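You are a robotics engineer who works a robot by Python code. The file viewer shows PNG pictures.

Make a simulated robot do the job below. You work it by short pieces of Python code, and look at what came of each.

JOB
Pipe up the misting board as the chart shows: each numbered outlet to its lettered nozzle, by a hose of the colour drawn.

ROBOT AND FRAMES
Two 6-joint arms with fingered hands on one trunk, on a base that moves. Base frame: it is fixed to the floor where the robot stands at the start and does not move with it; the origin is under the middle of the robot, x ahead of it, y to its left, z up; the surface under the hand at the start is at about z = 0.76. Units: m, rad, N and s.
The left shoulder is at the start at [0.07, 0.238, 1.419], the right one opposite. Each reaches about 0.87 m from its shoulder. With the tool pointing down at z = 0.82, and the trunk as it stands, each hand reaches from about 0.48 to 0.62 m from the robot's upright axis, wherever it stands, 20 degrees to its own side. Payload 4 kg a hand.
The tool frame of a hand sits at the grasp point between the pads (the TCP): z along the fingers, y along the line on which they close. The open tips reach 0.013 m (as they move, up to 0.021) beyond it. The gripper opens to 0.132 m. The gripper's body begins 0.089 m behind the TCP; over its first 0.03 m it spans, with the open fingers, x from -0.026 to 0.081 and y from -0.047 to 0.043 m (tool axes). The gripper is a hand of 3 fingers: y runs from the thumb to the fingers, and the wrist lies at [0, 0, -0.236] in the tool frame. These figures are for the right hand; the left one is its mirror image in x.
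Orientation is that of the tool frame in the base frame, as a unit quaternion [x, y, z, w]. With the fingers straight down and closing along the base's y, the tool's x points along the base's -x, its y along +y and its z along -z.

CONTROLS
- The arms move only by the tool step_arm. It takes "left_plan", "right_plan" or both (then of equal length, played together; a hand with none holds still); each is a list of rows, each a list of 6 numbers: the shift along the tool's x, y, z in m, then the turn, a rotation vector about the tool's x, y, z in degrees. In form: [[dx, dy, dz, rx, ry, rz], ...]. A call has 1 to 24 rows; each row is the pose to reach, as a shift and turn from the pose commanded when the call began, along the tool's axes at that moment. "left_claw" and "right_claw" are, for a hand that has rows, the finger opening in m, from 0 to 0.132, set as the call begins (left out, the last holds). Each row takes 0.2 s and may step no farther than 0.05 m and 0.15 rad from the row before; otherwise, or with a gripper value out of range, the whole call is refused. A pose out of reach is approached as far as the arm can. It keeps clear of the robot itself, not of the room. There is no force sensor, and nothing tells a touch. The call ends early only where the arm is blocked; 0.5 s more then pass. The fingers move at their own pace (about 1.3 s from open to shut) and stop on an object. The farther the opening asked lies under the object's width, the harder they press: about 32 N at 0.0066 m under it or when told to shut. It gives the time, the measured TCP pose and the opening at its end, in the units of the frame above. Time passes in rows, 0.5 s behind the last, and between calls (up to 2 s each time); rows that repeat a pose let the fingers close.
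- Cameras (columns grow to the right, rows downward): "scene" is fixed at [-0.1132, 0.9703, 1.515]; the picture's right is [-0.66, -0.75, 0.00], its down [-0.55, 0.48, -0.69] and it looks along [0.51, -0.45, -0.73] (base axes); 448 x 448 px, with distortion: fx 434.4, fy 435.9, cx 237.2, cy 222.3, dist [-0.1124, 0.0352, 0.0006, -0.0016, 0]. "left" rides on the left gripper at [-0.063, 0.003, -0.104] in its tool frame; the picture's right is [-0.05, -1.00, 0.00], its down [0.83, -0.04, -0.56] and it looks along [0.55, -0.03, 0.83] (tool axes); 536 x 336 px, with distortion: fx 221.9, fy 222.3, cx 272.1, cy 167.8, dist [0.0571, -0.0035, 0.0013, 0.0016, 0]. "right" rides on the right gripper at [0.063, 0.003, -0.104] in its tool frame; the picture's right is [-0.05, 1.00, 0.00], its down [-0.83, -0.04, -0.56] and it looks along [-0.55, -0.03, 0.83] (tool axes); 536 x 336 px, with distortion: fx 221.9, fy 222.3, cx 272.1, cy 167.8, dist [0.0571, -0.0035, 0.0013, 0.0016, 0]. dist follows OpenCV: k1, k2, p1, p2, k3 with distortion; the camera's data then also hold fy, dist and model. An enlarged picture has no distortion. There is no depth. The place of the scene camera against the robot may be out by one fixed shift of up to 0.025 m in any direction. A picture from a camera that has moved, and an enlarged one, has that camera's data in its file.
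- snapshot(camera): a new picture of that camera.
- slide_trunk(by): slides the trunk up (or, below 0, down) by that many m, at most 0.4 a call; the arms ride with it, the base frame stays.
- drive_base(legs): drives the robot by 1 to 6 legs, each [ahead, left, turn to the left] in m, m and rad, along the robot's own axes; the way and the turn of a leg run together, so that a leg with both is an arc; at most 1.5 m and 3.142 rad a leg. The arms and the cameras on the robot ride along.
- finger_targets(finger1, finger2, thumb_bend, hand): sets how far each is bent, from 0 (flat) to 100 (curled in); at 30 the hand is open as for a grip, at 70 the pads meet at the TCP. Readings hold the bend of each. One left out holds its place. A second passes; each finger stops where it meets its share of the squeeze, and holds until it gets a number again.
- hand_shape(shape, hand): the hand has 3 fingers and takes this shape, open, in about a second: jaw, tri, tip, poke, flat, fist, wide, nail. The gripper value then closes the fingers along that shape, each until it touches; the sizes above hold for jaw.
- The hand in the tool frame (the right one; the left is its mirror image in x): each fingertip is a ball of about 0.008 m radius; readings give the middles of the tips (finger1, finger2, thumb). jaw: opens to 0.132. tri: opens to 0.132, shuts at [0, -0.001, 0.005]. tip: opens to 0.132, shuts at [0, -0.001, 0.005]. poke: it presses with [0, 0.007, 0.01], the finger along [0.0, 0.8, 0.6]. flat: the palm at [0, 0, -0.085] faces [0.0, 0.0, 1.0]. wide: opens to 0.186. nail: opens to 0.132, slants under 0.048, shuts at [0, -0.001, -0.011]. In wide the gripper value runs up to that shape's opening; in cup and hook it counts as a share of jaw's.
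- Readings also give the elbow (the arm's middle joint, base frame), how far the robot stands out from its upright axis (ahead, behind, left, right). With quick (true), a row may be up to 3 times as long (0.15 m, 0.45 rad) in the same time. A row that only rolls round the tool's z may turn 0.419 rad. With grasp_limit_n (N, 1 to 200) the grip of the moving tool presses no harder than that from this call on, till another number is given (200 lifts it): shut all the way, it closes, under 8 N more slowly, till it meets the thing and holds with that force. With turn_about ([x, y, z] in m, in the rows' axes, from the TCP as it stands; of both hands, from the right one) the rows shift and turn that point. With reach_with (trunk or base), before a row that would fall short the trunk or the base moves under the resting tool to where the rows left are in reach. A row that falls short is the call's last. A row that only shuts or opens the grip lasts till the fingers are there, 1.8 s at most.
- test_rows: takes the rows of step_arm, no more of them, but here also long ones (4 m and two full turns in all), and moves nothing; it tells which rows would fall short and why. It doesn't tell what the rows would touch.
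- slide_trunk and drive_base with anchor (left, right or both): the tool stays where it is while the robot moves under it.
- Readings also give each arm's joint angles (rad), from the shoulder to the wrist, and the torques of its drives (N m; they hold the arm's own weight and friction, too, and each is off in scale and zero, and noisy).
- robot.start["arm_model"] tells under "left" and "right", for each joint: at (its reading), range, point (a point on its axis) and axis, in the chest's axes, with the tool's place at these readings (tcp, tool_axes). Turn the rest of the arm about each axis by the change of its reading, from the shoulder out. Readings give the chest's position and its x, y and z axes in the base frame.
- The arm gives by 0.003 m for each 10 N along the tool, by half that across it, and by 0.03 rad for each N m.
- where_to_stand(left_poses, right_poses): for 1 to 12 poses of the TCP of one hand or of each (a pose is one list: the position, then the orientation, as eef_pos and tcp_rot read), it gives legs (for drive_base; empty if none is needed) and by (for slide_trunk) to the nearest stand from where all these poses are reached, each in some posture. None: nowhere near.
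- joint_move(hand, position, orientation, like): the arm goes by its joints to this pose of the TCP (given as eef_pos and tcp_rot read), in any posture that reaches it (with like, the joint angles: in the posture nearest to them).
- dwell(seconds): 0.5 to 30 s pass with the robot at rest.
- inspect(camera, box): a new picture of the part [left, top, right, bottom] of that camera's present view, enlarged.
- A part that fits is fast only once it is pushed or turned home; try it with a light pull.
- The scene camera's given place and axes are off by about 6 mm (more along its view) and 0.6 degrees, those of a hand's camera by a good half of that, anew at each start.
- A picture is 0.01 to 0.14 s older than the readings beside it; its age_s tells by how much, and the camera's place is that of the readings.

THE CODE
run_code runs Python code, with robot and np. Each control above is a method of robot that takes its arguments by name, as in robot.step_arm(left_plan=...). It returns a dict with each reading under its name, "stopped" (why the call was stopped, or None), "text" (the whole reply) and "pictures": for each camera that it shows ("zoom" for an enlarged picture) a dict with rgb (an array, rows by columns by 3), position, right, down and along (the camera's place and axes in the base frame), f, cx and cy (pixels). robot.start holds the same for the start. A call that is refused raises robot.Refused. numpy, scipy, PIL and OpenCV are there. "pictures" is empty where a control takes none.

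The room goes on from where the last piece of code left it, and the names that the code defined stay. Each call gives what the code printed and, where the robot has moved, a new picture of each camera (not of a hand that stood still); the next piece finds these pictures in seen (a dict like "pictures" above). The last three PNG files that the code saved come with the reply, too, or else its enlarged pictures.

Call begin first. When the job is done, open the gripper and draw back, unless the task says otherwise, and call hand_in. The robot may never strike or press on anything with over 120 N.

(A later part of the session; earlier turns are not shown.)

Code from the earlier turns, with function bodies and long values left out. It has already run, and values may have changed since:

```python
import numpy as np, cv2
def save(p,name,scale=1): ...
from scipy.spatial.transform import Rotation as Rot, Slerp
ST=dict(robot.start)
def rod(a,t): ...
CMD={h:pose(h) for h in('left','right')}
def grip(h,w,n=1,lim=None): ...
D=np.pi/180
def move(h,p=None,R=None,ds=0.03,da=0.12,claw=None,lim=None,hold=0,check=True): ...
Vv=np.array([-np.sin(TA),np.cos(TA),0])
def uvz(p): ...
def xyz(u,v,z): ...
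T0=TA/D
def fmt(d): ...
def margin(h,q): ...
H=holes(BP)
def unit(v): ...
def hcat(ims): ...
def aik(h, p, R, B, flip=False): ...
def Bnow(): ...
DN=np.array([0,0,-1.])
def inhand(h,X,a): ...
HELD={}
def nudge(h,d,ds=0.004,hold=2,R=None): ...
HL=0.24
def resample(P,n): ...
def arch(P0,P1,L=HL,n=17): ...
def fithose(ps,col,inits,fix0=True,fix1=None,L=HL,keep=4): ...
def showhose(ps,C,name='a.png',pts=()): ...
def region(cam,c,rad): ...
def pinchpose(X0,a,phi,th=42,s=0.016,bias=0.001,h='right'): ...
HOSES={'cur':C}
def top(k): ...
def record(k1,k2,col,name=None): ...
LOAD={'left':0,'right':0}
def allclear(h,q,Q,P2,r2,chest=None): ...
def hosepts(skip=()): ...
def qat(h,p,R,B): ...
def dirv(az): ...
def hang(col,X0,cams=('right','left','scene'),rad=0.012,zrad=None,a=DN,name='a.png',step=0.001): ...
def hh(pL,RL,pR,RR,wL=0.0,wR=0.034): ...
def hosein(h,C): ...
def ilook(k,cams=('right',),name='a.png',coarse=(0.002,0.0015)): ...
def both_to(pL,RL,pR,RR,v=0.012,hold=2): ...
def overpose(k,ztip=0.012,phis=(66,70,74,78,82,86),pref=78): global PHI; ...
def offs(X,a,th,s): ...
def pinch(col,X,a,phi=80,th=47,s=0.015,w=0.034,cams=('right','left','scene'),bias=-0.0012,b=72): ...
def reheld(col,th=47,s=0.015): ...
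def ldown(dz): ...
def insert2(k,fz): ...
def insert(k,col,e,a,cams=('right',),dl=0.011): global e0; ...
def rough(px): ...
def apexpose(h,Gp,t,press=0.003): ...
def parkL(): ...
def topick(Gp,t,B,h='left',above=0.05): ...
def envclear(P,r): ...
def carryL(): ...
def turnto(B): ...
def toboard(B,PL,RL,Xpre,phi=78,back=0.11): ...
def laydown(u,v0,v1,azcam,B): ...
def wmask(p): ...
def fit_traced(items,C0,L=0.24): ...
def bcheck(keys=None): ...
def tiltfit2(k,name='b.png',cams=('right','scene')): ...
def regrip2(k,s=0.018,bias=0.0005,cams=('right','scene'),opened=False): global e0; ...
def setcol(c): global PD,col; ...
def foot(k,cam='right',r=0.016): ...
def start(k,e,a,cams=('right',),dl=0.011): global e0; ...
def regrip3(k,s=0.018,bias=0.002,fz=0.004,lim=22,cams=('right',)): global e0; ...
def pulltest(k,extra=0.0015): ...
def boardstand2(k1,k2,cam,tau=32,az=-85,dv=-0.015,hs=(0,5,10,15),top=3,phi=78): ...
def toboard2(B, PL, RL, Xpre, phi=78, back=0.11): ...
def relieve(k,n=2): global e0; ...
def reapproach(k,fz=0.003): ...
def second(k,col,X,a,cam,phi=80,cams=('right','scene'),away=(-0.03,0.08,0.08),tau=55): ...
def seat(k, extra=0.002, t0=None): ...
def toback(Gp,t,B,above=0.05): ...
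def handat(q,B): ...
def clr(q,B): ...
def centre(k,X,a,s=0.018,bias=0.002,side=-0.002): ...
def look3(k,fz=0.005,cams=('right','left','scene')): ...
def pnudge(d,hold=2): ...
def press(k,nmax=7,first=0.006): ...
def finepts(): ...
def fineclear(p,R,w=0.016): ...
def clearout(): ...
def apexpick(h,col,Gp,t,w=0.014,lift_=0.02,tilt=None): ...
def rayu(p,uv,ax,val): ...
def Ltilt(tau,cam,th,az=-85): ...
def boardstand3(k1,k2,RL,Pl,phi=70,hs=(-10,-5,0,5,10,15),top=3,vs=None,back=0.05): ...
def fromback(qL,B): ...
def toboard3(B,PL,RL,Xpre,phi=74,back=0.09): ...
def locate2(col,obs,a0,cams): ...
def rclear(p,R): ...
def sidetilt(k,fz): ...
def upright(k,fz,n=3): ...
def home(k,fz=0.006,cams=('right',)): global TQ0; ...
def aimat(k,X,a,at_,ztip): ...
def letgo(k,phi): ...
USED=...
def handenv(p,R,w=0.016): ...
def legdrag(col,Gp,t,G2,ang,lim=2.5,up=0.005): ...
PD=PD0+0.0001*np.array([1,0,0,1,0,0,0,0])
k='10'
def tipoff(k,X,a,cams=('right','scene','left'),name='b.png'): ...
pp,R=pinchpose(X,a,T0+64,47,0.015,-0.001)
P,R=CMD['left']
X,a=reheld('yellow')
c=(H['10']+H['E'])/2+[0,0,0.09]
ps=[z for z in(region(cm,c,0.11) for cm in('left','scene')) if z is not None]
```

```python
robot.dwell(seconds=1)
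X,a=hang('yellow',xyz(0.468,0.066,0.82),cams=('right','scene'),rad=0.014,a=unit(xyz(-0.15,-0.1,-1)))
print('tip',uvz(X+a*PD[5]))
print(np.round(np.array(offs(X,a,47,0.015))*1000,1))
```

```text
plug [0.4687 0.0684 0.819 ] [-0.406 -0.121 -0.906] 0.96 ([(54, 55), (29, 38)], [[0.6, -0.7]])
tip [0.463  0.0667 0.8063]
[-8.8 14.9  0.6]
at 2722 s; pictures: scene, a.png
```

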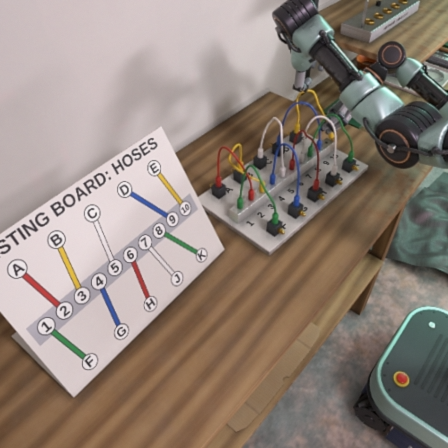

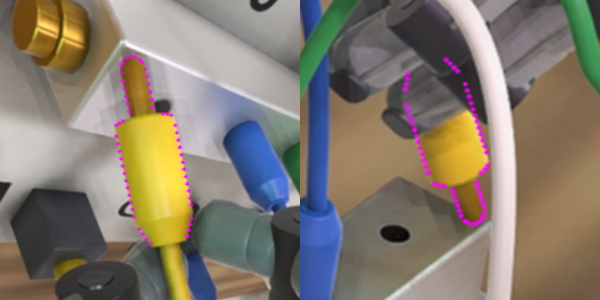

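```python
Xp,ap=X,a
c=(H['10']+H['E'])/2+[0,0,0.095]
ps=[z for z in(region(cm,c,0.1) for cm in('right','left','scene')) if z is not None]
P0=Xp-PD[2]*ap
C,cost=fithose(ps,'yellow',[arch(P0,top('E'))],fix1=top('E'));print(cost,HL);print(np.round([uvz(c_) for c_ in C],3))
showhose(ps,C,'a.png')
print(uvz(CMD['left'][0]),np.round([uvz(v) for v in CMD['left'][1].T],2),np.round(ST['left_fingertips'],4))
```

```text
42.11804096204014 0.24
[[0.48  0.072 0.845]
 [0.486 0.072 0.859]
 [0.492 0.075 0.872]
 [0.499 0.079 0.886]
 [0.505 0.082 0.899]
 [0.512 0.085 0.912]
 [0.518 0.086 0.925]
 [0.528 0.088 0.937]
 [0.541 0.093 0.942]
 [0.554 0.099 0.937]
 [0.563 0.103 0.926]
 [0.567 0.103 0.911]
 [0.567 0.101 0.896]
 [0.566 0.098 0.881]
 [0.564 0.095 0.867]
 [0.563 0.094 0.852]
 [0.564 0.096 0.837]]
[0.5292 0.1036 0.9932] [[ 0.99  0.09  0.05]
 [ 0.04 -0.81  0.59]
 [ 0.09 -0.59 -0.81]] [[-0.0116  0.0208 -0.0109]
 [ 0.0125  0.0199 -0.011 ]
 [ 0.0002 -0.023  -0.0115]]
at 2722 s; pictures: a.png
```

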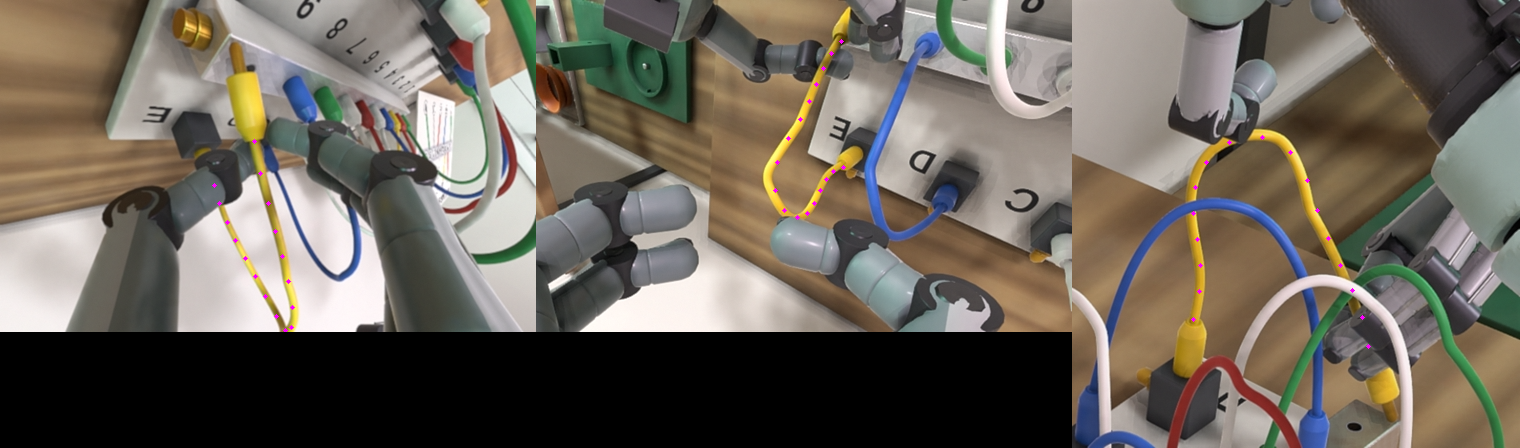

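```python
HOSES.pop('cur',None)
Gp=resample(C,161)[77];print(uvz(Gp))
def lclear(p,R,skip=()):
    q=qat('left',p,R,Bnow());return fmt({k_:v for k_,v in allclear('left',q,hosepts(skip),np.full((1,3),9.),np.zeros(1)).items() if v<0.05}),round(margin('left',q),2)
for tau in(10,16,22,28,36):
    for az in(-85,-75):
        R=Ltilt(tau,-1,3,az);p=Gp+0.011*R[:,2]
        try: print(tau,az,np.round(uvz(R[:,0]),2),lclear(p,R),round(hh(p,R,*CMD['right'],wR=0.034),3),round(aik('left',p,R,Bnow())[1][0],2))
        except Exception as ex: print(tau,az,ex)
```

```text
[0.5374 0.0915 0.9403]
10 -85 out of reach [ 1.4187 -0.3725  0.1897  0.0841 -1.4945 -1.1303] -9.00
10 -75 out of reach [ 1.3405 -0.3792  0.3339  0.0391 -1.5398 -0.9541] -0.07
16 -85 out of reach [ 1.28   -0.3438  0.4385  0.1433 -1.5744 -1.1623] 0.01
16 -75 [0.96 0.26 0.05] ({'hose': -0.001}, 0.05) 0.057 0.06
22 -85 [0.99 0.09 0.05] ({'hose': 0.001}, 0.09) 0.056 0.14
22 -75 [0.96 0.26 0.05] ({'hose': -0.0}, 0.07) 0.059 0.09
28 -85 [0.99 0.09 0.05] ({'hose': -0.002}, 0.12) 0.059 0.21
28 -75 [0.96 0.26 0.05] ({'hose': -0.003}, 0.1) 0.061 0.12
36 -85 [0.99 0.09 0.05] ({'hose': -0.007}, 0.16) 0.062 0.27
36 -75 [0.96 0.26 0.05] ({'hose': -0.007}, 0.14) 0.063 0.18
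at 2722 s; pictures: none, as the robot has not moved
```

```python
RL=Ltilt(22,-1,3,-83);pL=Gp+0.0095*RL[:,2]
move('left',pL-0.027*RL[:,2]+[0,0,0.003],RL,ds=0.012,da=0.06,claw=0.022,hold=3)
ps=[z for z in(region(cm,c,0.1) for cm in('right','left','scene')) if z is not None]
C,cost=fithose(ps,'yellow',[C],fix1=top('E'));print(cost);hosein('left',C);showhose(ps[1:],C,'a.png');print(np.round(ST['left_fingertips'],4))
```

```text
57.322210786731134
hose in tool [ 0.7  0.4 19.9] s 0.119 dir [ 0.96 -0.25 -0.09]
[[-0.0121  0.0193 -0.0107]
 [ 0.0122  0.0186 -0.0107]
 [-0.0003 -0.0199 -0.0121]]
at 2723 s; pictures: scene, left, a.png
```

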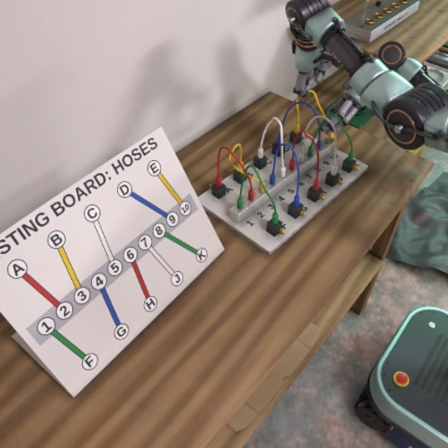

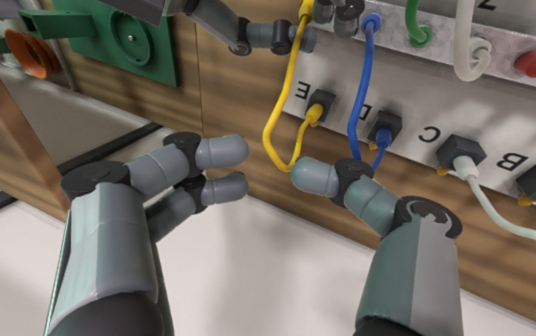

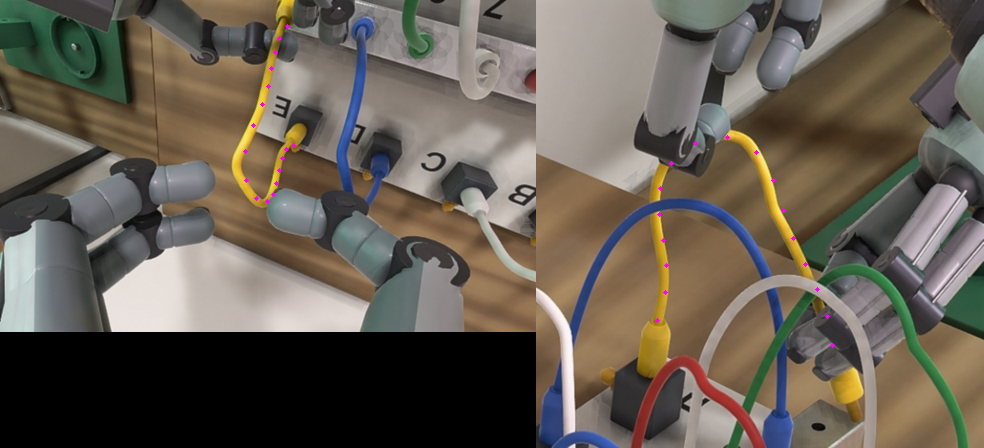

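```python
nudge('left',RL@np.array([0,0.0012,0.0315]),ds=0.008,hold=3)
ps=[z for z in(region(cm,c,0.1) for cm in('right','left','scene')) if z is not None]
C,cost=fithose(ps,'yellow',[C],fix1=top('E'));print(cost);hosein('left',C);showhose(ps[1:],C,'a.png')
```

```text
71.71186910990788
hose in tool [ -0.2  -2.2 -11.9] s 0.116 dir [ 0.96 -0.18 -0.2 ]
at 2725 s; pictures: scene, left, a.png
```

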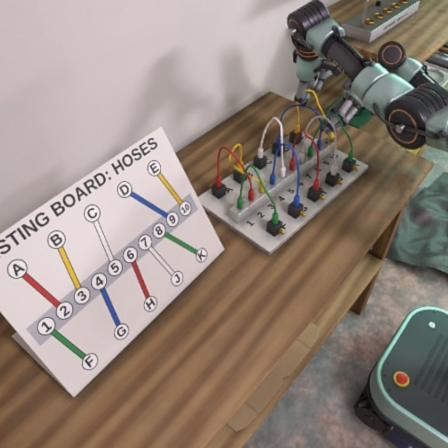

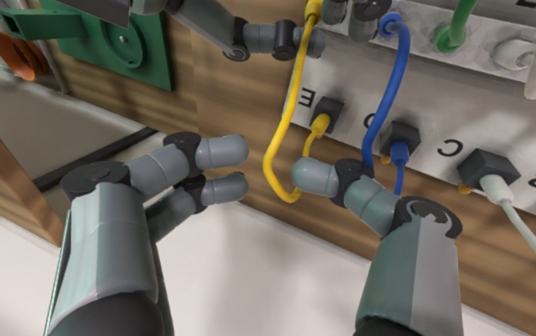

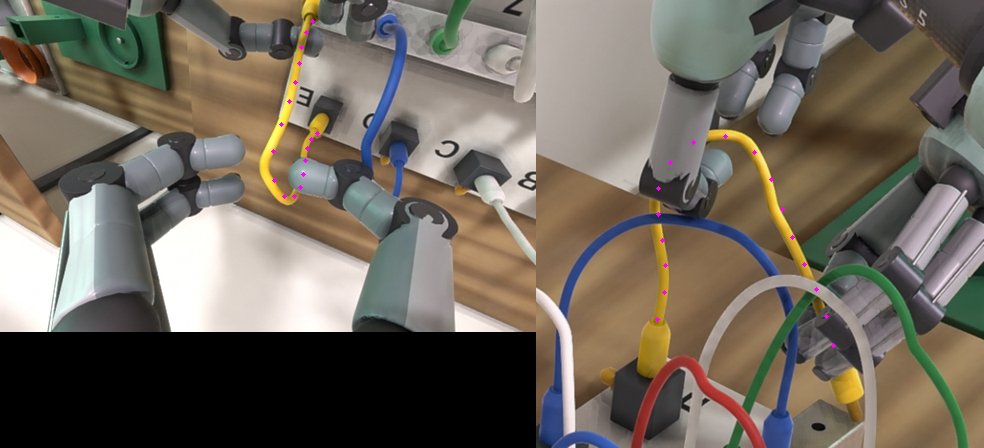

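```python
grip('left',0.0,n=4,lim=5);print(np.round(np.array(ST['left_fingertips'])*1000,1));LOAD['left']=0.18
nudge('left',[0,0,0.008],ds=0.003,hold=3)
X,a=hang('yellow',Xp+[0,0,0.004],cams=('right','scene'),rad=0.012,a=ap)
print('tip',uvz(X+a*PD[5]),uvz(CMD['left'][0]))
```

```text
[[-12.8   3.5  -9.2]
 [ 11.6   3.8  -9.2]
 [  0.1  -9.9 -10.4]]
plug [0.4701 0.0657 0.8252] [-0.416 -0.25  -0.874] 1.09 ([(56, 57), (19, 28)], [[0.3, -0.7]])
tip [0.4643 0.0622 0.8129] [0.5388 0.0852 0.9388]
at 2728 s; pictures: scene, left, a.png
```

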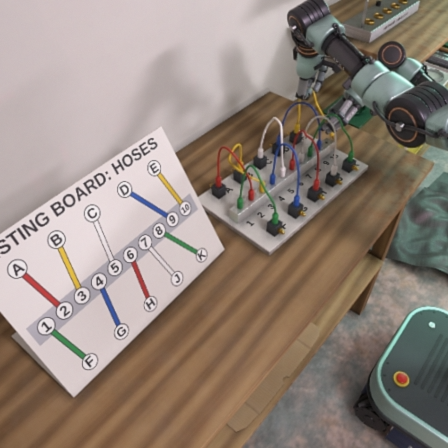

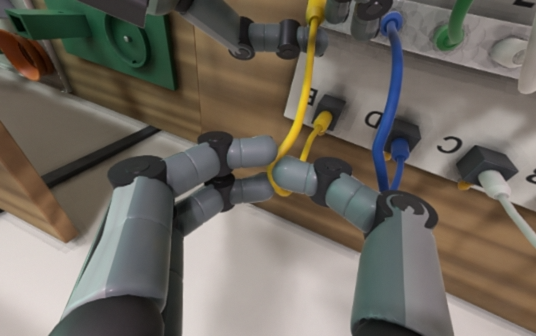

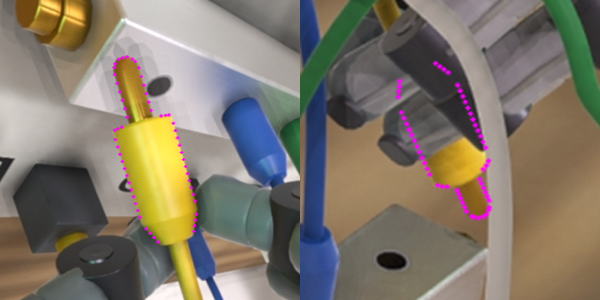

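```python
grip('right',0.034,n=4,lim=14)
nudge('right',-0.02*dirv(64),ds=0.006,hold=8)
X,a=hang('yellow',xyz(0.482,0.08,0.823),cams=('right','left','scene'),rad=0.016)
print('tip',uvz(X+a*PD[5]))
```

```text
plug [0.4846 0.0798 0.8303] [-0.023 -0.134 -0.991] 0.78 ([(15, 31), (17, 23), (16, 38)], [[0.3, -1.3], [-0.8, 0.3]])
tip [0.4842 0.078  0.8164]
at 2732 s; pictures: scene, right, a.png
```

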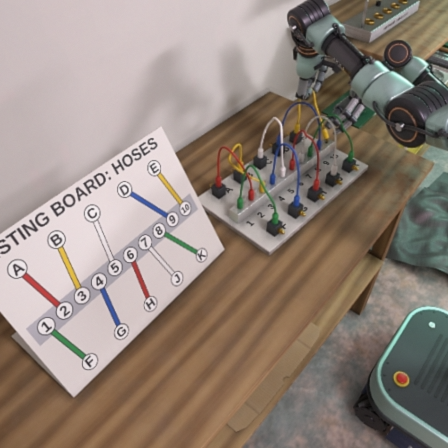

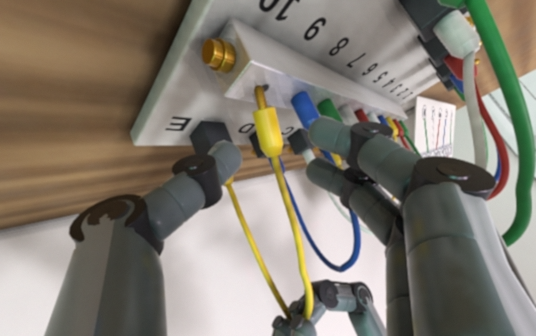

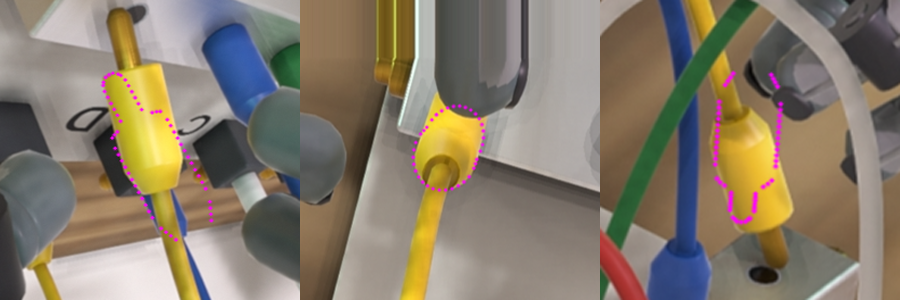

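```python
X,a=hang('yellow',xyz(0.479,0.081,0.82),cams=('right','scene'),rad=0.01,a=unit(xyz(-0.35,-0.1,-1)))
print('tip',uvz(X+a*PD[5]))
ps=[z for z in(region(cm,c,0.1) for cm in('right','left','scene')) if z is not None]
C,cost=fithose(ps,'yellow',[resample(np.vstack([X-PD[2]*a,C[2:]]),17)],fix1=top('E'));print(cost);hosein('left',C);showhose(ps,C,'b.png')
g=CMD['left'][0]-0.011*CMD['left'][1][:,2];print(uvz(g),np.linalg.norm(g-top('E')),np.linalg.norm(g-(X-PD[2]*a)))
```

```text
plug [0.4783 0.0786 0.8193] [-0.376 -0.148 -0.915] 1.57 ([(57, 57), (49, 57)], [[-0.8, -0.3]])
tip [0.473  0.0765 0.8065]
71.8836258261176
hose in tool [ 0.3 -5.6 -8.3] s 0.116 dir [ 1.    0.01 -0.06]
[0.5378 0.0893 0.949 ] 0.11673446956807293 0.1146876291362631
at 2732 s; pictures: a.png, b.png
```

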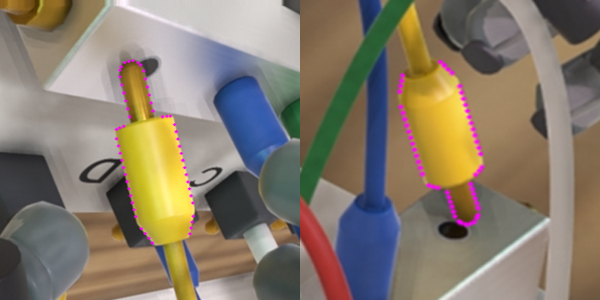

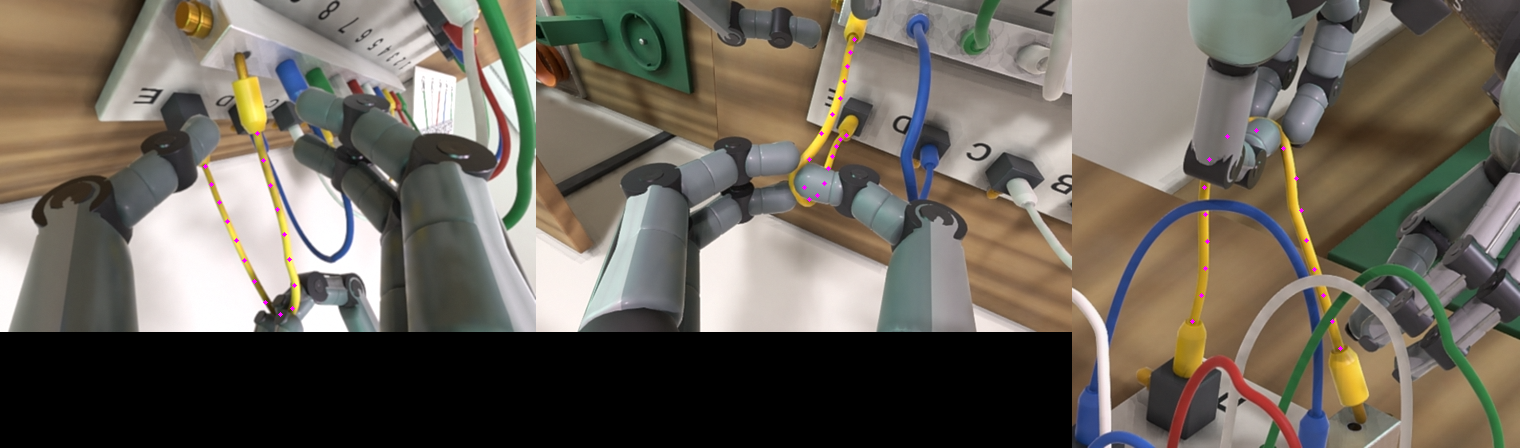

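```python
P,R=CMD['left'];piv=P+R@np.array([0.012,0,-0.010]);print(uvz(piv))
for ang in(0,6,10,14,18):
    Q=rod(Vv,ang*D);p2=piv+Q@(P-piv);R2=Q@R
    try:print(ang,np.round(uvz(R2[:,0]),2),np.round(uvz(p2),4),lclear(p2,R2),round(hh(p2,R2,*CMD['right'],wR=0.034),3))
    except Exception as ex:print(ang,ex)
```

```text
[0.5498 0.0904 0.9487]
0 [0.99 0.12 0.05] [0.5388 0.0852 0.9388] ({'hose': 0.01, 'load': -0.035}, 0.08) 0.07
6 out of reach [ 1.4188 -0.3018  0.1897  0.3208 -1.5084 -1.1515] -9.00
10 out of reach [ 1.4204 -0.302   0.1897  0.3405 -1.5717 -1.1253] -9.00
14 out of reach [ 1.4204 -0.3021  0.1897  0.3613 -1.633  -1.0986] -9.00
18 out of reach [ 1.4188 -0.3023  0.1897  0.3833 -1.6924 -1.0711] -9.00
at 2732 s; pictures: none, as the robot has not moved
```

```python
P,R=CMD['left'];p2=P+xyz(0.017,0,-0.0005)
print(lclear(p2,R))
move('left',p2,ds=0.003,hold=8)
X,a=hang('yellow',xyz(0.5,0.08,0.817),cams=('right','left','scene'),rad=0.012)
print('tip',uvz(X+a*PD[5]))
save(foot('E','scene'),'b.png')
```

```text
Traceback (most recent call last):
  File "code465", line 3, in <module>
    print(lclear(p2,R))
          ~~~~~~^^^^^^
  File "code458", line 5, in lclear
    q=qat('left',p,R,Bnow());return fmt({k_:v for k_,v in allclear('left',q,hosepts(skip),np.full((1,3),9.),np.zeros(1)).items() if v<0.05}),round(margin('left',q),2)
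  File "code90", line 4, in qat
    if m[0]<0.02: raise RuntimeError(f'out of reach {q[0]} {m[0]:.2f}')
                  ^^^^^^^^^^^^^^^^^^^^^^^^^^^^^^^^^^^^^^^^^^^^^^^^^^^^^
RuntimeError: out of reach [ 1.4138 -0.3018  0.1897  0.2936 -1.4102 -1.1893] -9.00
at 2732 s; pictures: none, as the robot has not moved
```

```python
g=P-0.010*R[:,2]
for tau in(26,30,34,38):
    for th in(3,-3):
        R2=Ltilt(tau,-1,th,-83);p2=g+xyz(0.017,-0.002,-0.0005)+0.010*R2[:,2]
        try:print(tau,th,lclear(p2,R2),round(hh(p2,R2,*CMD['right'],wR=0.034),3))
        except Exception as ex:print(tau,th,ex)
```

```text
26 3 out of reach [ 1.3016 -0.2871  0.387   0.3312 -1.4771 -1.192 ] -0.03
26 -3 out of reach [ 1.4079 -0.2818  0.1897  0.3876 -1.4781 -1.1792] -9.00
30 3 ({'hose': 0.009, 'load': -0.035}, 0.14) 0.086
30 -3 out of reach [ 1.3967 -0.2592  0.1897  0.4569 -1.452  -1.2114] -9.00
34 3 ({'hose': 0.006, 'load': -0.035}, 0.16) 0.086
34 -3 out of reach [ 1.3839 -0.2376  0.1897  0.5276 -1.4279 -1.2453] -9.00
38 3 ({'hose': 0.003, 'load': -0.035}, 0.18) 0.087
38 -3 out of reach [ 1.3696 -0.2171  0.1897  0.5994 -1.406  -1.2809] -9.00
at 2732 s; pictures: none, as the robot has not moved
```

```python
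R2=Ltilt(32,-1,3,-83)
move('left',g+xyz(0.003,0,-0.0005)+0.010*R2[:,2],R2,ds=0.003,da=0.04)
move('left',g+xyz(0.017,-0.001,-0.0005)+0.010*R2[:,2],R2,ds=0.003,hold=8)
X,a=hang('yellow',xyz(0.5,0.08,0.817),cams=('right','left','scene'),rad=0.012)
print('tip',uvz(X+a*PD[5]))
save(foot('E','scene'),'b.png')
```

```text
plug [0.5138 0.0902 0.8231] [-0.084 -0.027 -0.996] 0.73 ([(11, 19), (25, 33), (12, 25)], [[0.5, -0.0], [0.1, -0.4]])
tip [0.5127 0.0898 0.8092]
at 2736 s; pictures: scene, left, a.png, b.png
```

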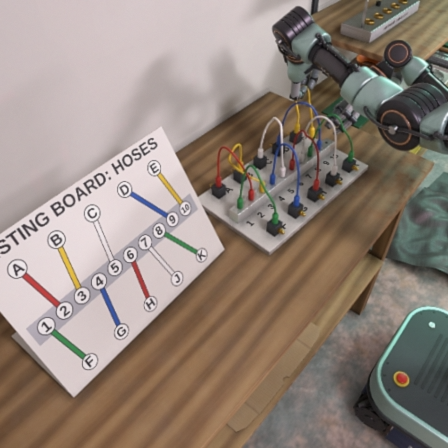

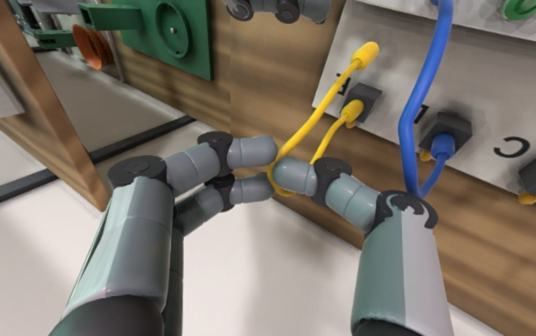

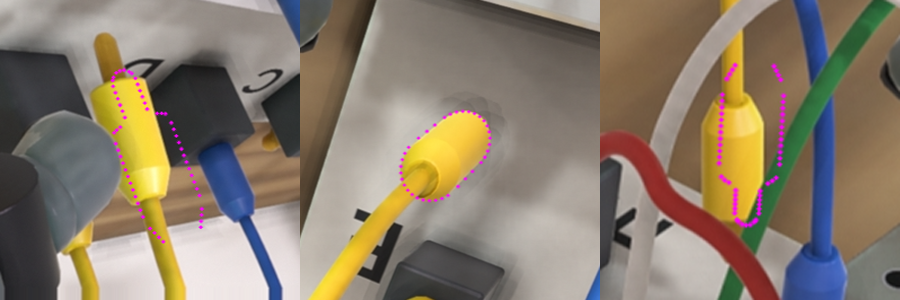

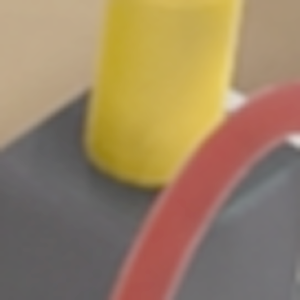

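```python
X,a=hang('yellow',xyz(0.515,0.094,0.812),cams=('right','left','scene'),rad=0.012)
print('tip',uvz(X+a*PD[5]),uvz(X-CMD['left'][0]))
for phi in(64,72,80,88):
    pp,R=pinchpose(X,DN,T0+phi,47,0.015,-0.001);print(phi,rclear(pp,R),rclear(pp-0.034*dirv(phi),R),round(hh(*CMD['left'],pp,R,wR=0.034),3))
```

```text
plug [0.5154 0.0895 0.8119] [-0.159  0.017 -0.987] 1.02 ([(46, 49), (33, 33), (10, 30)], [[-0.5, -0.6], [1.0, 1.9]])
tip [0.5132 0.0898 0.798 ] [-0.0405  0.0068 -0.1272]
64 ({'board': 0.008, 'shelf': 0.05, 'hose': 0.009}, 0.3) ({'board': 0.008, 'shelf': 0.02, 'hose': 0.033}, 0.36) 0.046
72 ({'board': 0.008, 'shelf': 0.042, 'hose': 0.013}, 0.32) ({'board': 0.008, 'shelf': 0.011, 'hose': 0.037}, 0.38) 0.041
80 ({'board': 0.008, 'shelf': 0.037, 'hose': 0.016}, 0.34) ({'board': 0.008, 'shelf': 0.006, 'hose': 0.04}, 0.4) 0.036
88 ({'board': 0.008, 'shelf': 0.036, 'hose': 0.017}, 0.34) ({'board': 0.008, 'shelf': 0.004, 'hose': 0.042}, 0.39) 0.032
at 2736 s; pictures: a.png
```

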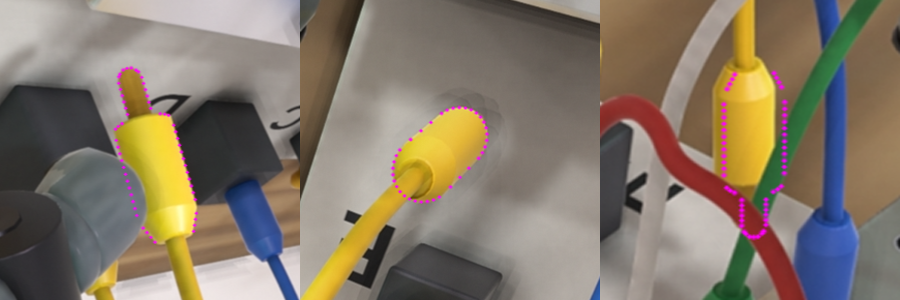

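```python
robot.dwell(seconds=2)
X,a=hang('yellow',X,cams=('right','left','scene'),rad=0.005,a=a,name=None)
# shift the stand-off sideways first, so the open thumb does not sweep the plug
pp,R=pinchpose(X,a,T0+66,47,0.015,-0.0005);f=dirv(66);P=CMD['right'][0]
print(np.round(uvz(pp),3),(pp-P)@f,rclear(pp,R),rclear(pp-0.036*f,R),rclear(pp-0.036*f+[0,0,0.01],R))
```

```text
plug [0.5158 0.0902 0.8115] [-0.154  0.017 -0.988] 1.29 ([(49, 49), (7, 13), (33, 42)], [[-0.1, -0.7], [-0.5, -0.8]])
[0.522 0.089 0.833] 0.04353456315415493 ({'table': 0.047, 'board': 0.004, 'shelf': 0.046, 'hose': 0.015}, 0.32) ({'table': 0.047, 'board': 0.004, 'shelf': 0.015, 'hose': 0.038}, 0.38) ({'board': 0.014, 'shelf': 0.019, 'hose': 0.038}, 0.38)
at 2738 s; pictures: scene, 6250_zoom.png, 6252_zoom.png, 6254_zoom.png
```

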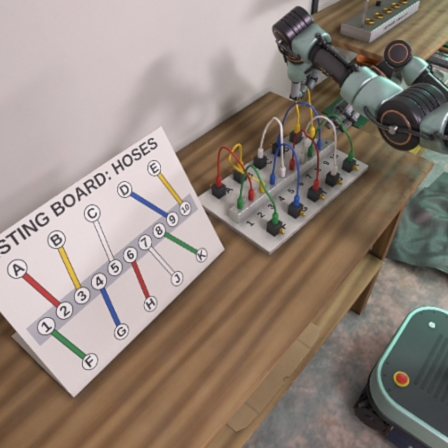

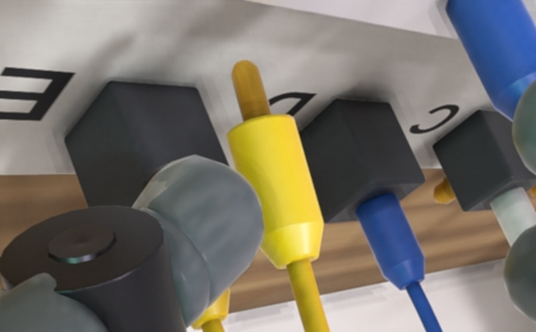

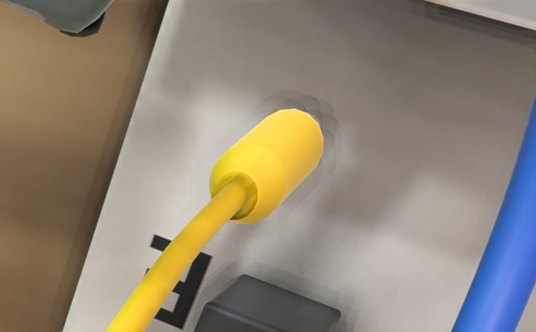

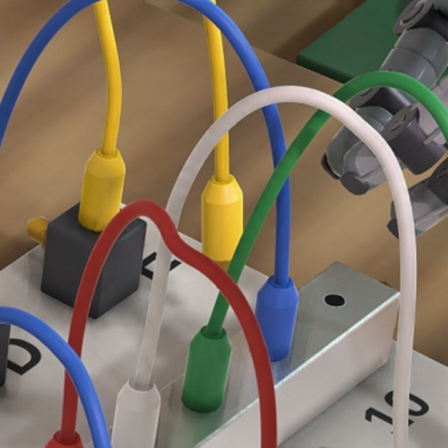

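```python
move('right',pp-0.032*f+[0,0,0.004],R,ds=0.012,da=0.06,hold=1)
X,a=pinch('yellow',X,a,phi=66,th=47,b=68,bias=0.0)
```

```text
plug [0.5148 0.0899 0.8116] [-0.159  0.019 -0.987] 1.05 ([(49, 53), (22, 22), (28, 40)], [[-1.2, -0.1], [-1.5, -0.9]])
plug [0.5151 0.0894 0.8122] [-0.155  0.024 -0.988] 1.84 ([(54, 57)], [])
fwd/along/side [-1.2 -0.5  0.6] by first fit [-0.8  0.1  0.3]
plug [0.5147 0.0902 0.811 ] [-0.211  0.018 -0.977] 1.57 ([(44, 44)], [])
held [ 0.3 -0.8 -1. ] angle 48 [  9.7  23.3 -14.3]
at 2743 s; pictures: scene, right, b.png
```

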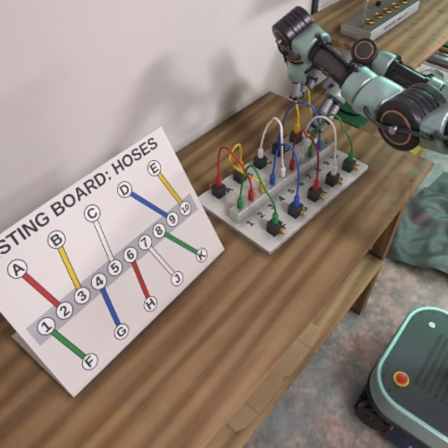

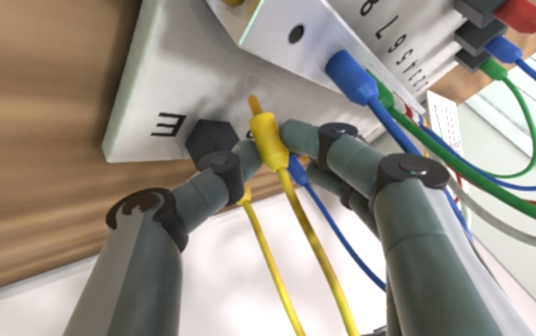

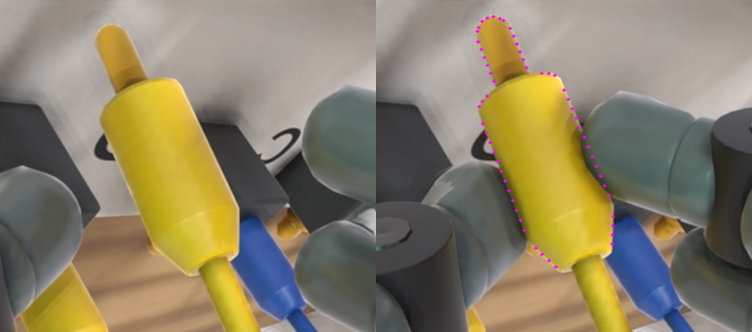

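```python
pR,RR=overpose(k,0.008,phis=(62,66,70),pref=66);print(uvz(pR),rclear(pR,RR),uvz(CMD['right'][0]))
PL,RL=CMD['left'];gl=PL-0.010*RL[:,2];print(uvz(gl))
for d in((-0.028,0,-0.001),(-0.028,-0.004,-0.008)):
    print(lclear(PL+xyz(*d),RL),hh(PL+xyz(*d),RL,pR,RR,wR=0.03))
```

```text
phi 66 margin 0.31
[0.4748 0.0817 0.8528] ({'board': 0.032, 'shelf': 0.044, 'hose': 0.012}, 0.3) [0.5194 0.0888 0.8341]
[0.5549 0.0879 0.9475]
({'hose': -0.001, 'load': -0.035}, 0.12) 0.061110802425743904
({'hose': -0.009, 'load': -0.035}, 0.12) 0.057603994002154046
at 2743 s; pictures: none, as the robot has not moved
```

```python
RL2=Ltilt(24,-1,3,-85);gl2=gl+xyz(-0.029,-0.003,-0.001);pL2=gl2+0.010*RL2[:,2];print(lclear(pL2,RL2),lclear(pL2-[0,0,0.01],RL2))
P,R=CMD['right']
Rm=Rot.from_rotvec(0.4*Rot.from_matrix(RR@R.T).as_rotvec()).as_matrix()@R
both_to(PL+xyz(-0.009,-0.001,0),RL,P+xyz(-0.013,-0.002,0.016),Rm,v=0.004,hold=1)
X,a=reheld('yellow')
o=offs(X,a,47,0.015)
if abs(o[0])<0.003:
    pR,RR=overpose(k,0.008,phis=(62,66,70),pref=66)
    both_to(pL2,RL2,pR,RR,v=0.005,hold=3)
    X,a=reheld('yellow')
    e,a=ilook(k,('right','scene'),name='b.png')
```

```text
({'hose': 0.005, 'load': -0.035}, 0.08) ({'hose': -0.005, 'load': -0.035}, 0.08)
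pair 0.039 plug [0.5044 0.0895 0.8279] [ 0.03  -0.027 -0.999] 1.06 ([(45, 45)], [])
held [ 0.5 -0.  -1. ] angle 47 [ 13.7  23.3 -10.9]
phi 66 margin 0.33
pair 0.046 plug [0.4741 0.0825 0.8287] [-0.017 -0.012 -1.   ] 1.63 ([(43, 43)], [])
held [ 2.3  0.2 -0.2] angle 48 [ 13.7  23.3 -10.9]
tip-hole mm [-0.73 -1.14  8.86] axis [-0.007 -0.004 -1.   ] [(43, 44), (18, 33)] [[0.69, 0.8, 1.0], [0.96, 0.3, 1.0]]
at 2747 s; pictures: scene, right, left, b.png
```

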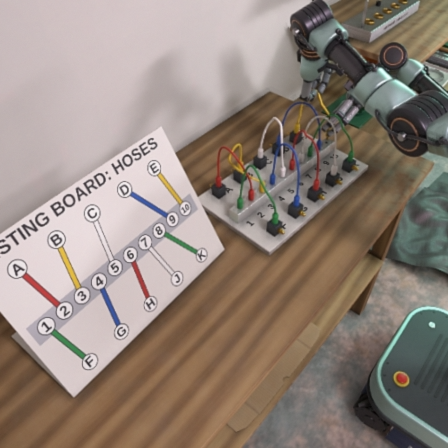

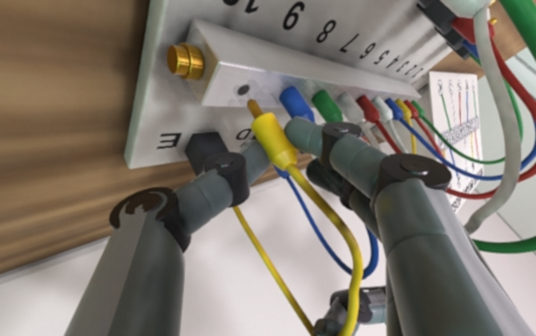

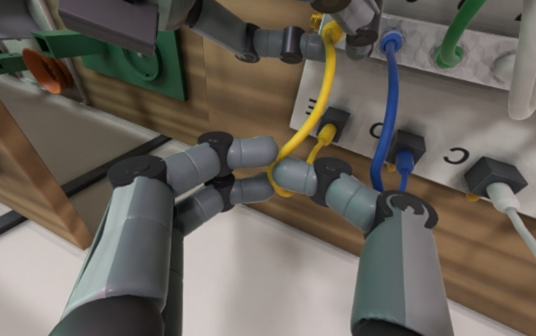

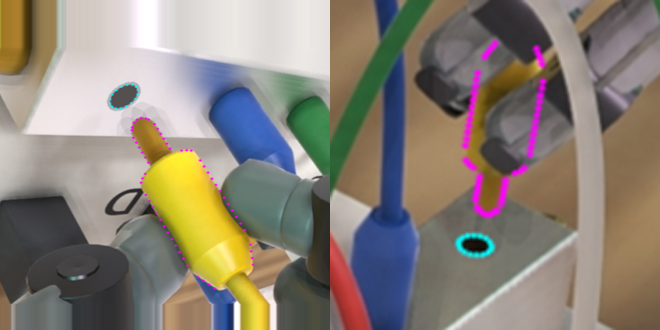

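```python
ok=start(k,e,a,cams=('right','scene'),dl=0.002);print(ok)
```

```text
tip-hole mm [-0.38  0.13  4.08] axis [-0.005  0.    -1.   ] [(43, 44), (18, 32)] [[0.66, 1.9, 1.0], [0.91, 0.3, 1.0]]
face 9.0 off 0.2 axis [ 0.02 -0.  ] [(26, 26)] - slip 0.7 err [1.9 1.6 1.2] tq [11.8  1.2  0.8  3. ]
face 6.5 off 0.0 axis [-0.   0.1] [(28, 28)] - slip -2.4 err [1.2 2.3 0.1] tq [14.   1.4  1.2  4. ]
True
at 2753 s; pictures: scene, right, left, b.png, a.png
```

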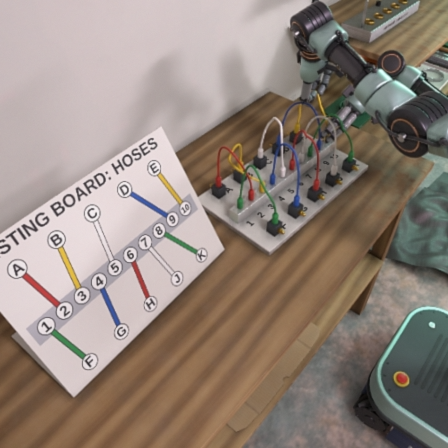

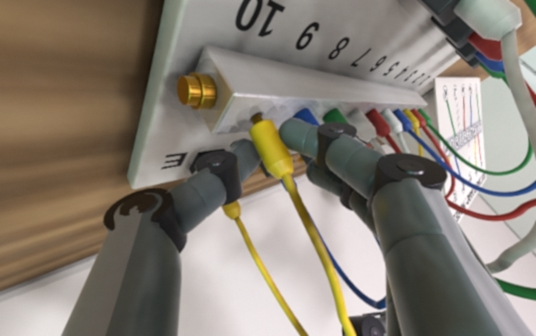

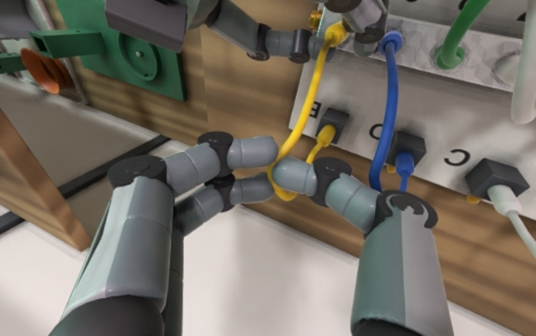

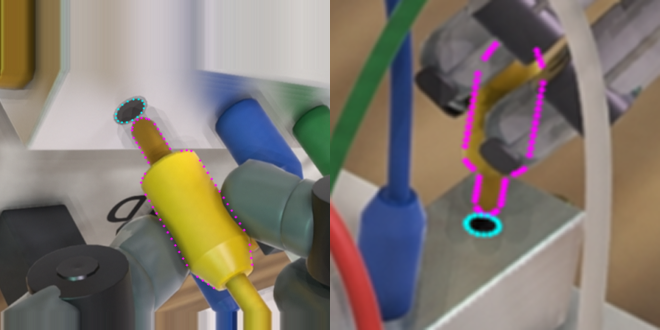

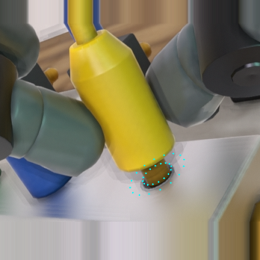

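```python
nudge('left',xyz(-0.002,0,-0.002),ds=0.002,hold=1)
X,a=regrip3(k,fz=0.006,lim=28,cams=('right','scene'));TQ0=ST['right_joint torques'][0]
print(np.round(uvz(X-H[k])*1000,1),np.round(uvz(a),2))
if np.linalg.norm(a[:2])<0.25 and np.linalg.norm((X-H[k])[:2])<0.003:
    grip('left',0.02,n=3);LOAD['left']=0
    P,R=CMD['left'];nudge('left',-0.03*R[:,2]+[0,0,0.022],ds=0.008,hold=2)
    X,a=tiltfit2(k)
```

```text
face [ 0.1 -0.3  7.1] [-0.01  0.03 -1.  ] [(38, 38), (11, 13)] 0.1
face [ 0.1 -0.3  7.1] [-0.01  0.02 -1.  ] [(38, 38), (11, 13)] 0.1
face [ 0.1 -0.3  7.1] [-0.01  0.03 -1.  ] [(38, 38), (10, 13)] 0.1
offs [ 1.7 -3.2 -0.5]
face [ 0.1 -0.2  7. ] [-0.01  0.03 -1.  ] [(38, 38), (15, 15)] 0.0
face [ 0.1 -0.3  7. ] [-0.01  0.03 -1.  ] [(38, 38), (15, 15)] 0.1
face [ 0.1 -0.3  7. ] [-0.01  0.03 -1.  ] [(38, 38), (15, 15)] 0.1
offs [ 0.7 -0.1 -1.2]
face [ 0.2 -0.2  7. ] [-0.01  0.03 -1.  ] [(38, 38), (16, 16)] 0.1
face [ 0.2 -0.2  7. ] [-0.01  0.03 -1.  ] [(38, 38), (16, 16)] 0.1
face [ 0.2 -0.2  7. ] [-0.01  0.03 -1.  ] [(38, 38), (16, 16)] 0.1
offs [ 1.6 -0.1  0.2]
tips [12.2 -2.2 -9.9] e0 [ 1.6  1.2 -1.5]
[ 0.2 -0.2  7. ] [-0.01  0.03 -1.  ]
face [-0.5  0.2  8.3] [ 0.02  0.   -1.  ] [(22, 23), (25, 25)] 0.5
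face [-0.8 -0.2  8.3] [-0.04 -0.07 -1.  ] [(21, 22), (12, 20)] 1.4
face [-0.3 -0.1  3.9] [ 0.04 -0.03 -1.  ] [(17, 21), (13, 19)] 0.2
at 2765 s; pictures: scene, right, left, b.png
```

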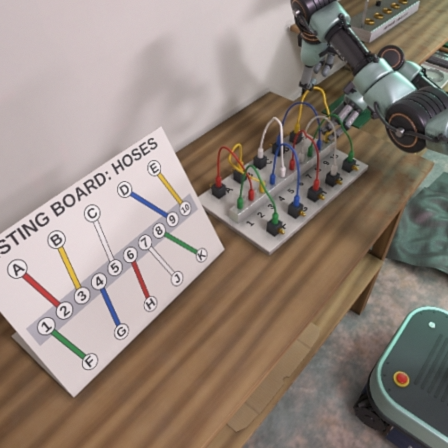

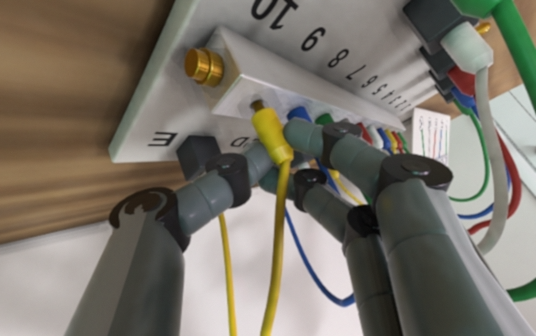

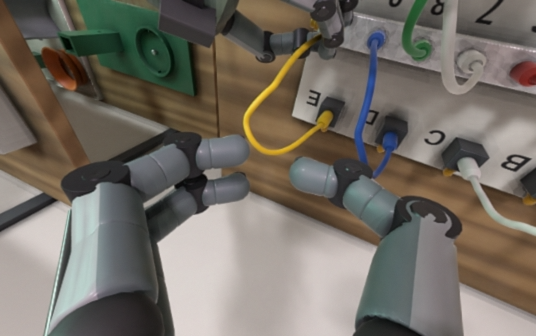

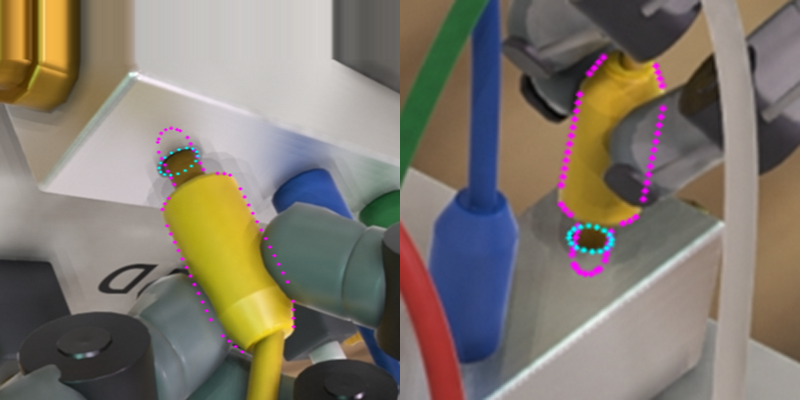

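```python
HELD['right']=inhand('right',X,a);TQ0=ST['right_joint torques'][0];print(TQ0)
upright(k,X[2]-H[k][2])
fz=press(k,nmax=7,first=0.008);print(fz)
```

```text
16.38
tilt 0.03 
8: face 4.4 off 0.7 axis [ 0.04 -0.03] [(24, 24)] - slip -0.2 err [0.8 2.3 3.2] tq [11.3  1.2  1.   2.2]
11: face 5.3 off 1.0 axis [ 0.04 -0.03] [(23, 23)] - slip 0.3 err [0.7 0.6 6.8] tq [9.9 1.4 1.4 0.6]
14: face 2.4 off 0.3 axis [ 0.03 -0.02] [(24, 24)] - slip -0.5 err [1.  1.3 6.9] tq [ 8.   1.9  1.1 -0.5]
17: face -0.1 off 1.2 axis [ 0.03 -0.03] [(22, 22)] - slip -1.5 err [2.4 0.2 5.9] tq [8.1 0.3 1.2 1. ]
20: face -2.5 off 0.2 axis [ 0.02 -0.02] [(22, 23)] - slip 0.4 err [2.7 0.  8.4] tq [ 7.4  2.   0.6 -0.9]
-0.002542475855912052
at 2770 s; pictures: scene, right, a.png
```

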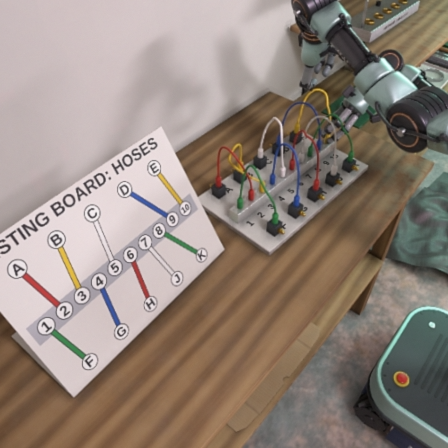

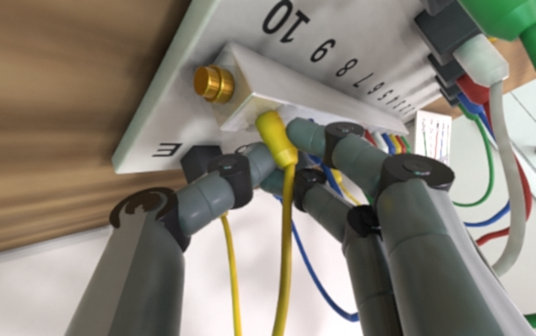

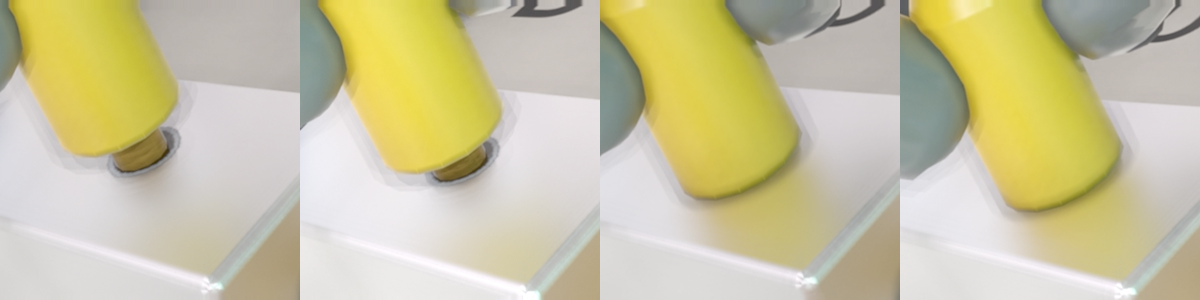

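```python
print(seat(k,0.001))
```

```text
pressed face -2.6 off 0.2 axis [ 0.02 -0.02] [(23, 23)] - slip -0.9 err [2.4 0.5 8.1] tq [ 6.6  1.3  1.3 -1.2]
pull 16.4 face -0.6 off 0.2 axis [ 0.03 -0.02] [(23, 24)] - slip -0.8 err [ 2.1 -0.1 -1.6] tq [13.5 -1.3  1.3  4.7]
again face -0.7 off 0.4 axis [ 0.02 -0.02] [(20, 20)] - slip -2.1 err [ 0.8 -0.1  8.2] tq [ 6.5  1.2  1.  -1.5]
(np.float64(-0.002580468471052977), np.float64(-0.0006151123018658389), np.float64(-0.0006622380188455734))
at 2777 s; pictures: scene, b.png
```

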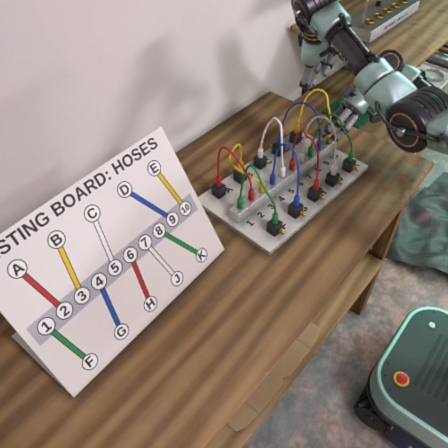

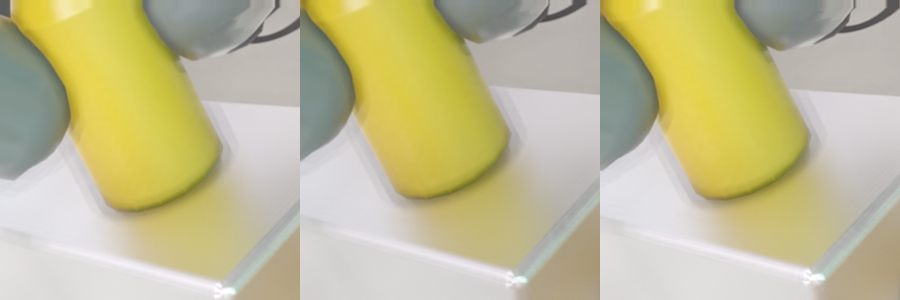

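```python
print(letgo(k,70))
record('10','E','yellow','b.png')
print(USED)
```

```text
[0.025, 0.029]
free face -0.3 off 0.9 axis [ 0.01 -0.  ] [(38, 38)] - slip 9.8 err [-0.1 -1.3 -3. ] tq [15.1  0.8  1.   4.5]
-0.0002868209073495498
arch top [0.5243 0.0903 0.9376] 25.8
[('1', 'F'), ('2', 'A'), ('3', 'B'), ('4', 'G'), ('5', 'C'), ('6', 'H'), ('7', 'J'), ('8', 'K'), ('9', 'D'), ('E',), ('10',)]
at 2783 s; pictures: scene, right, a.png, b.png
```

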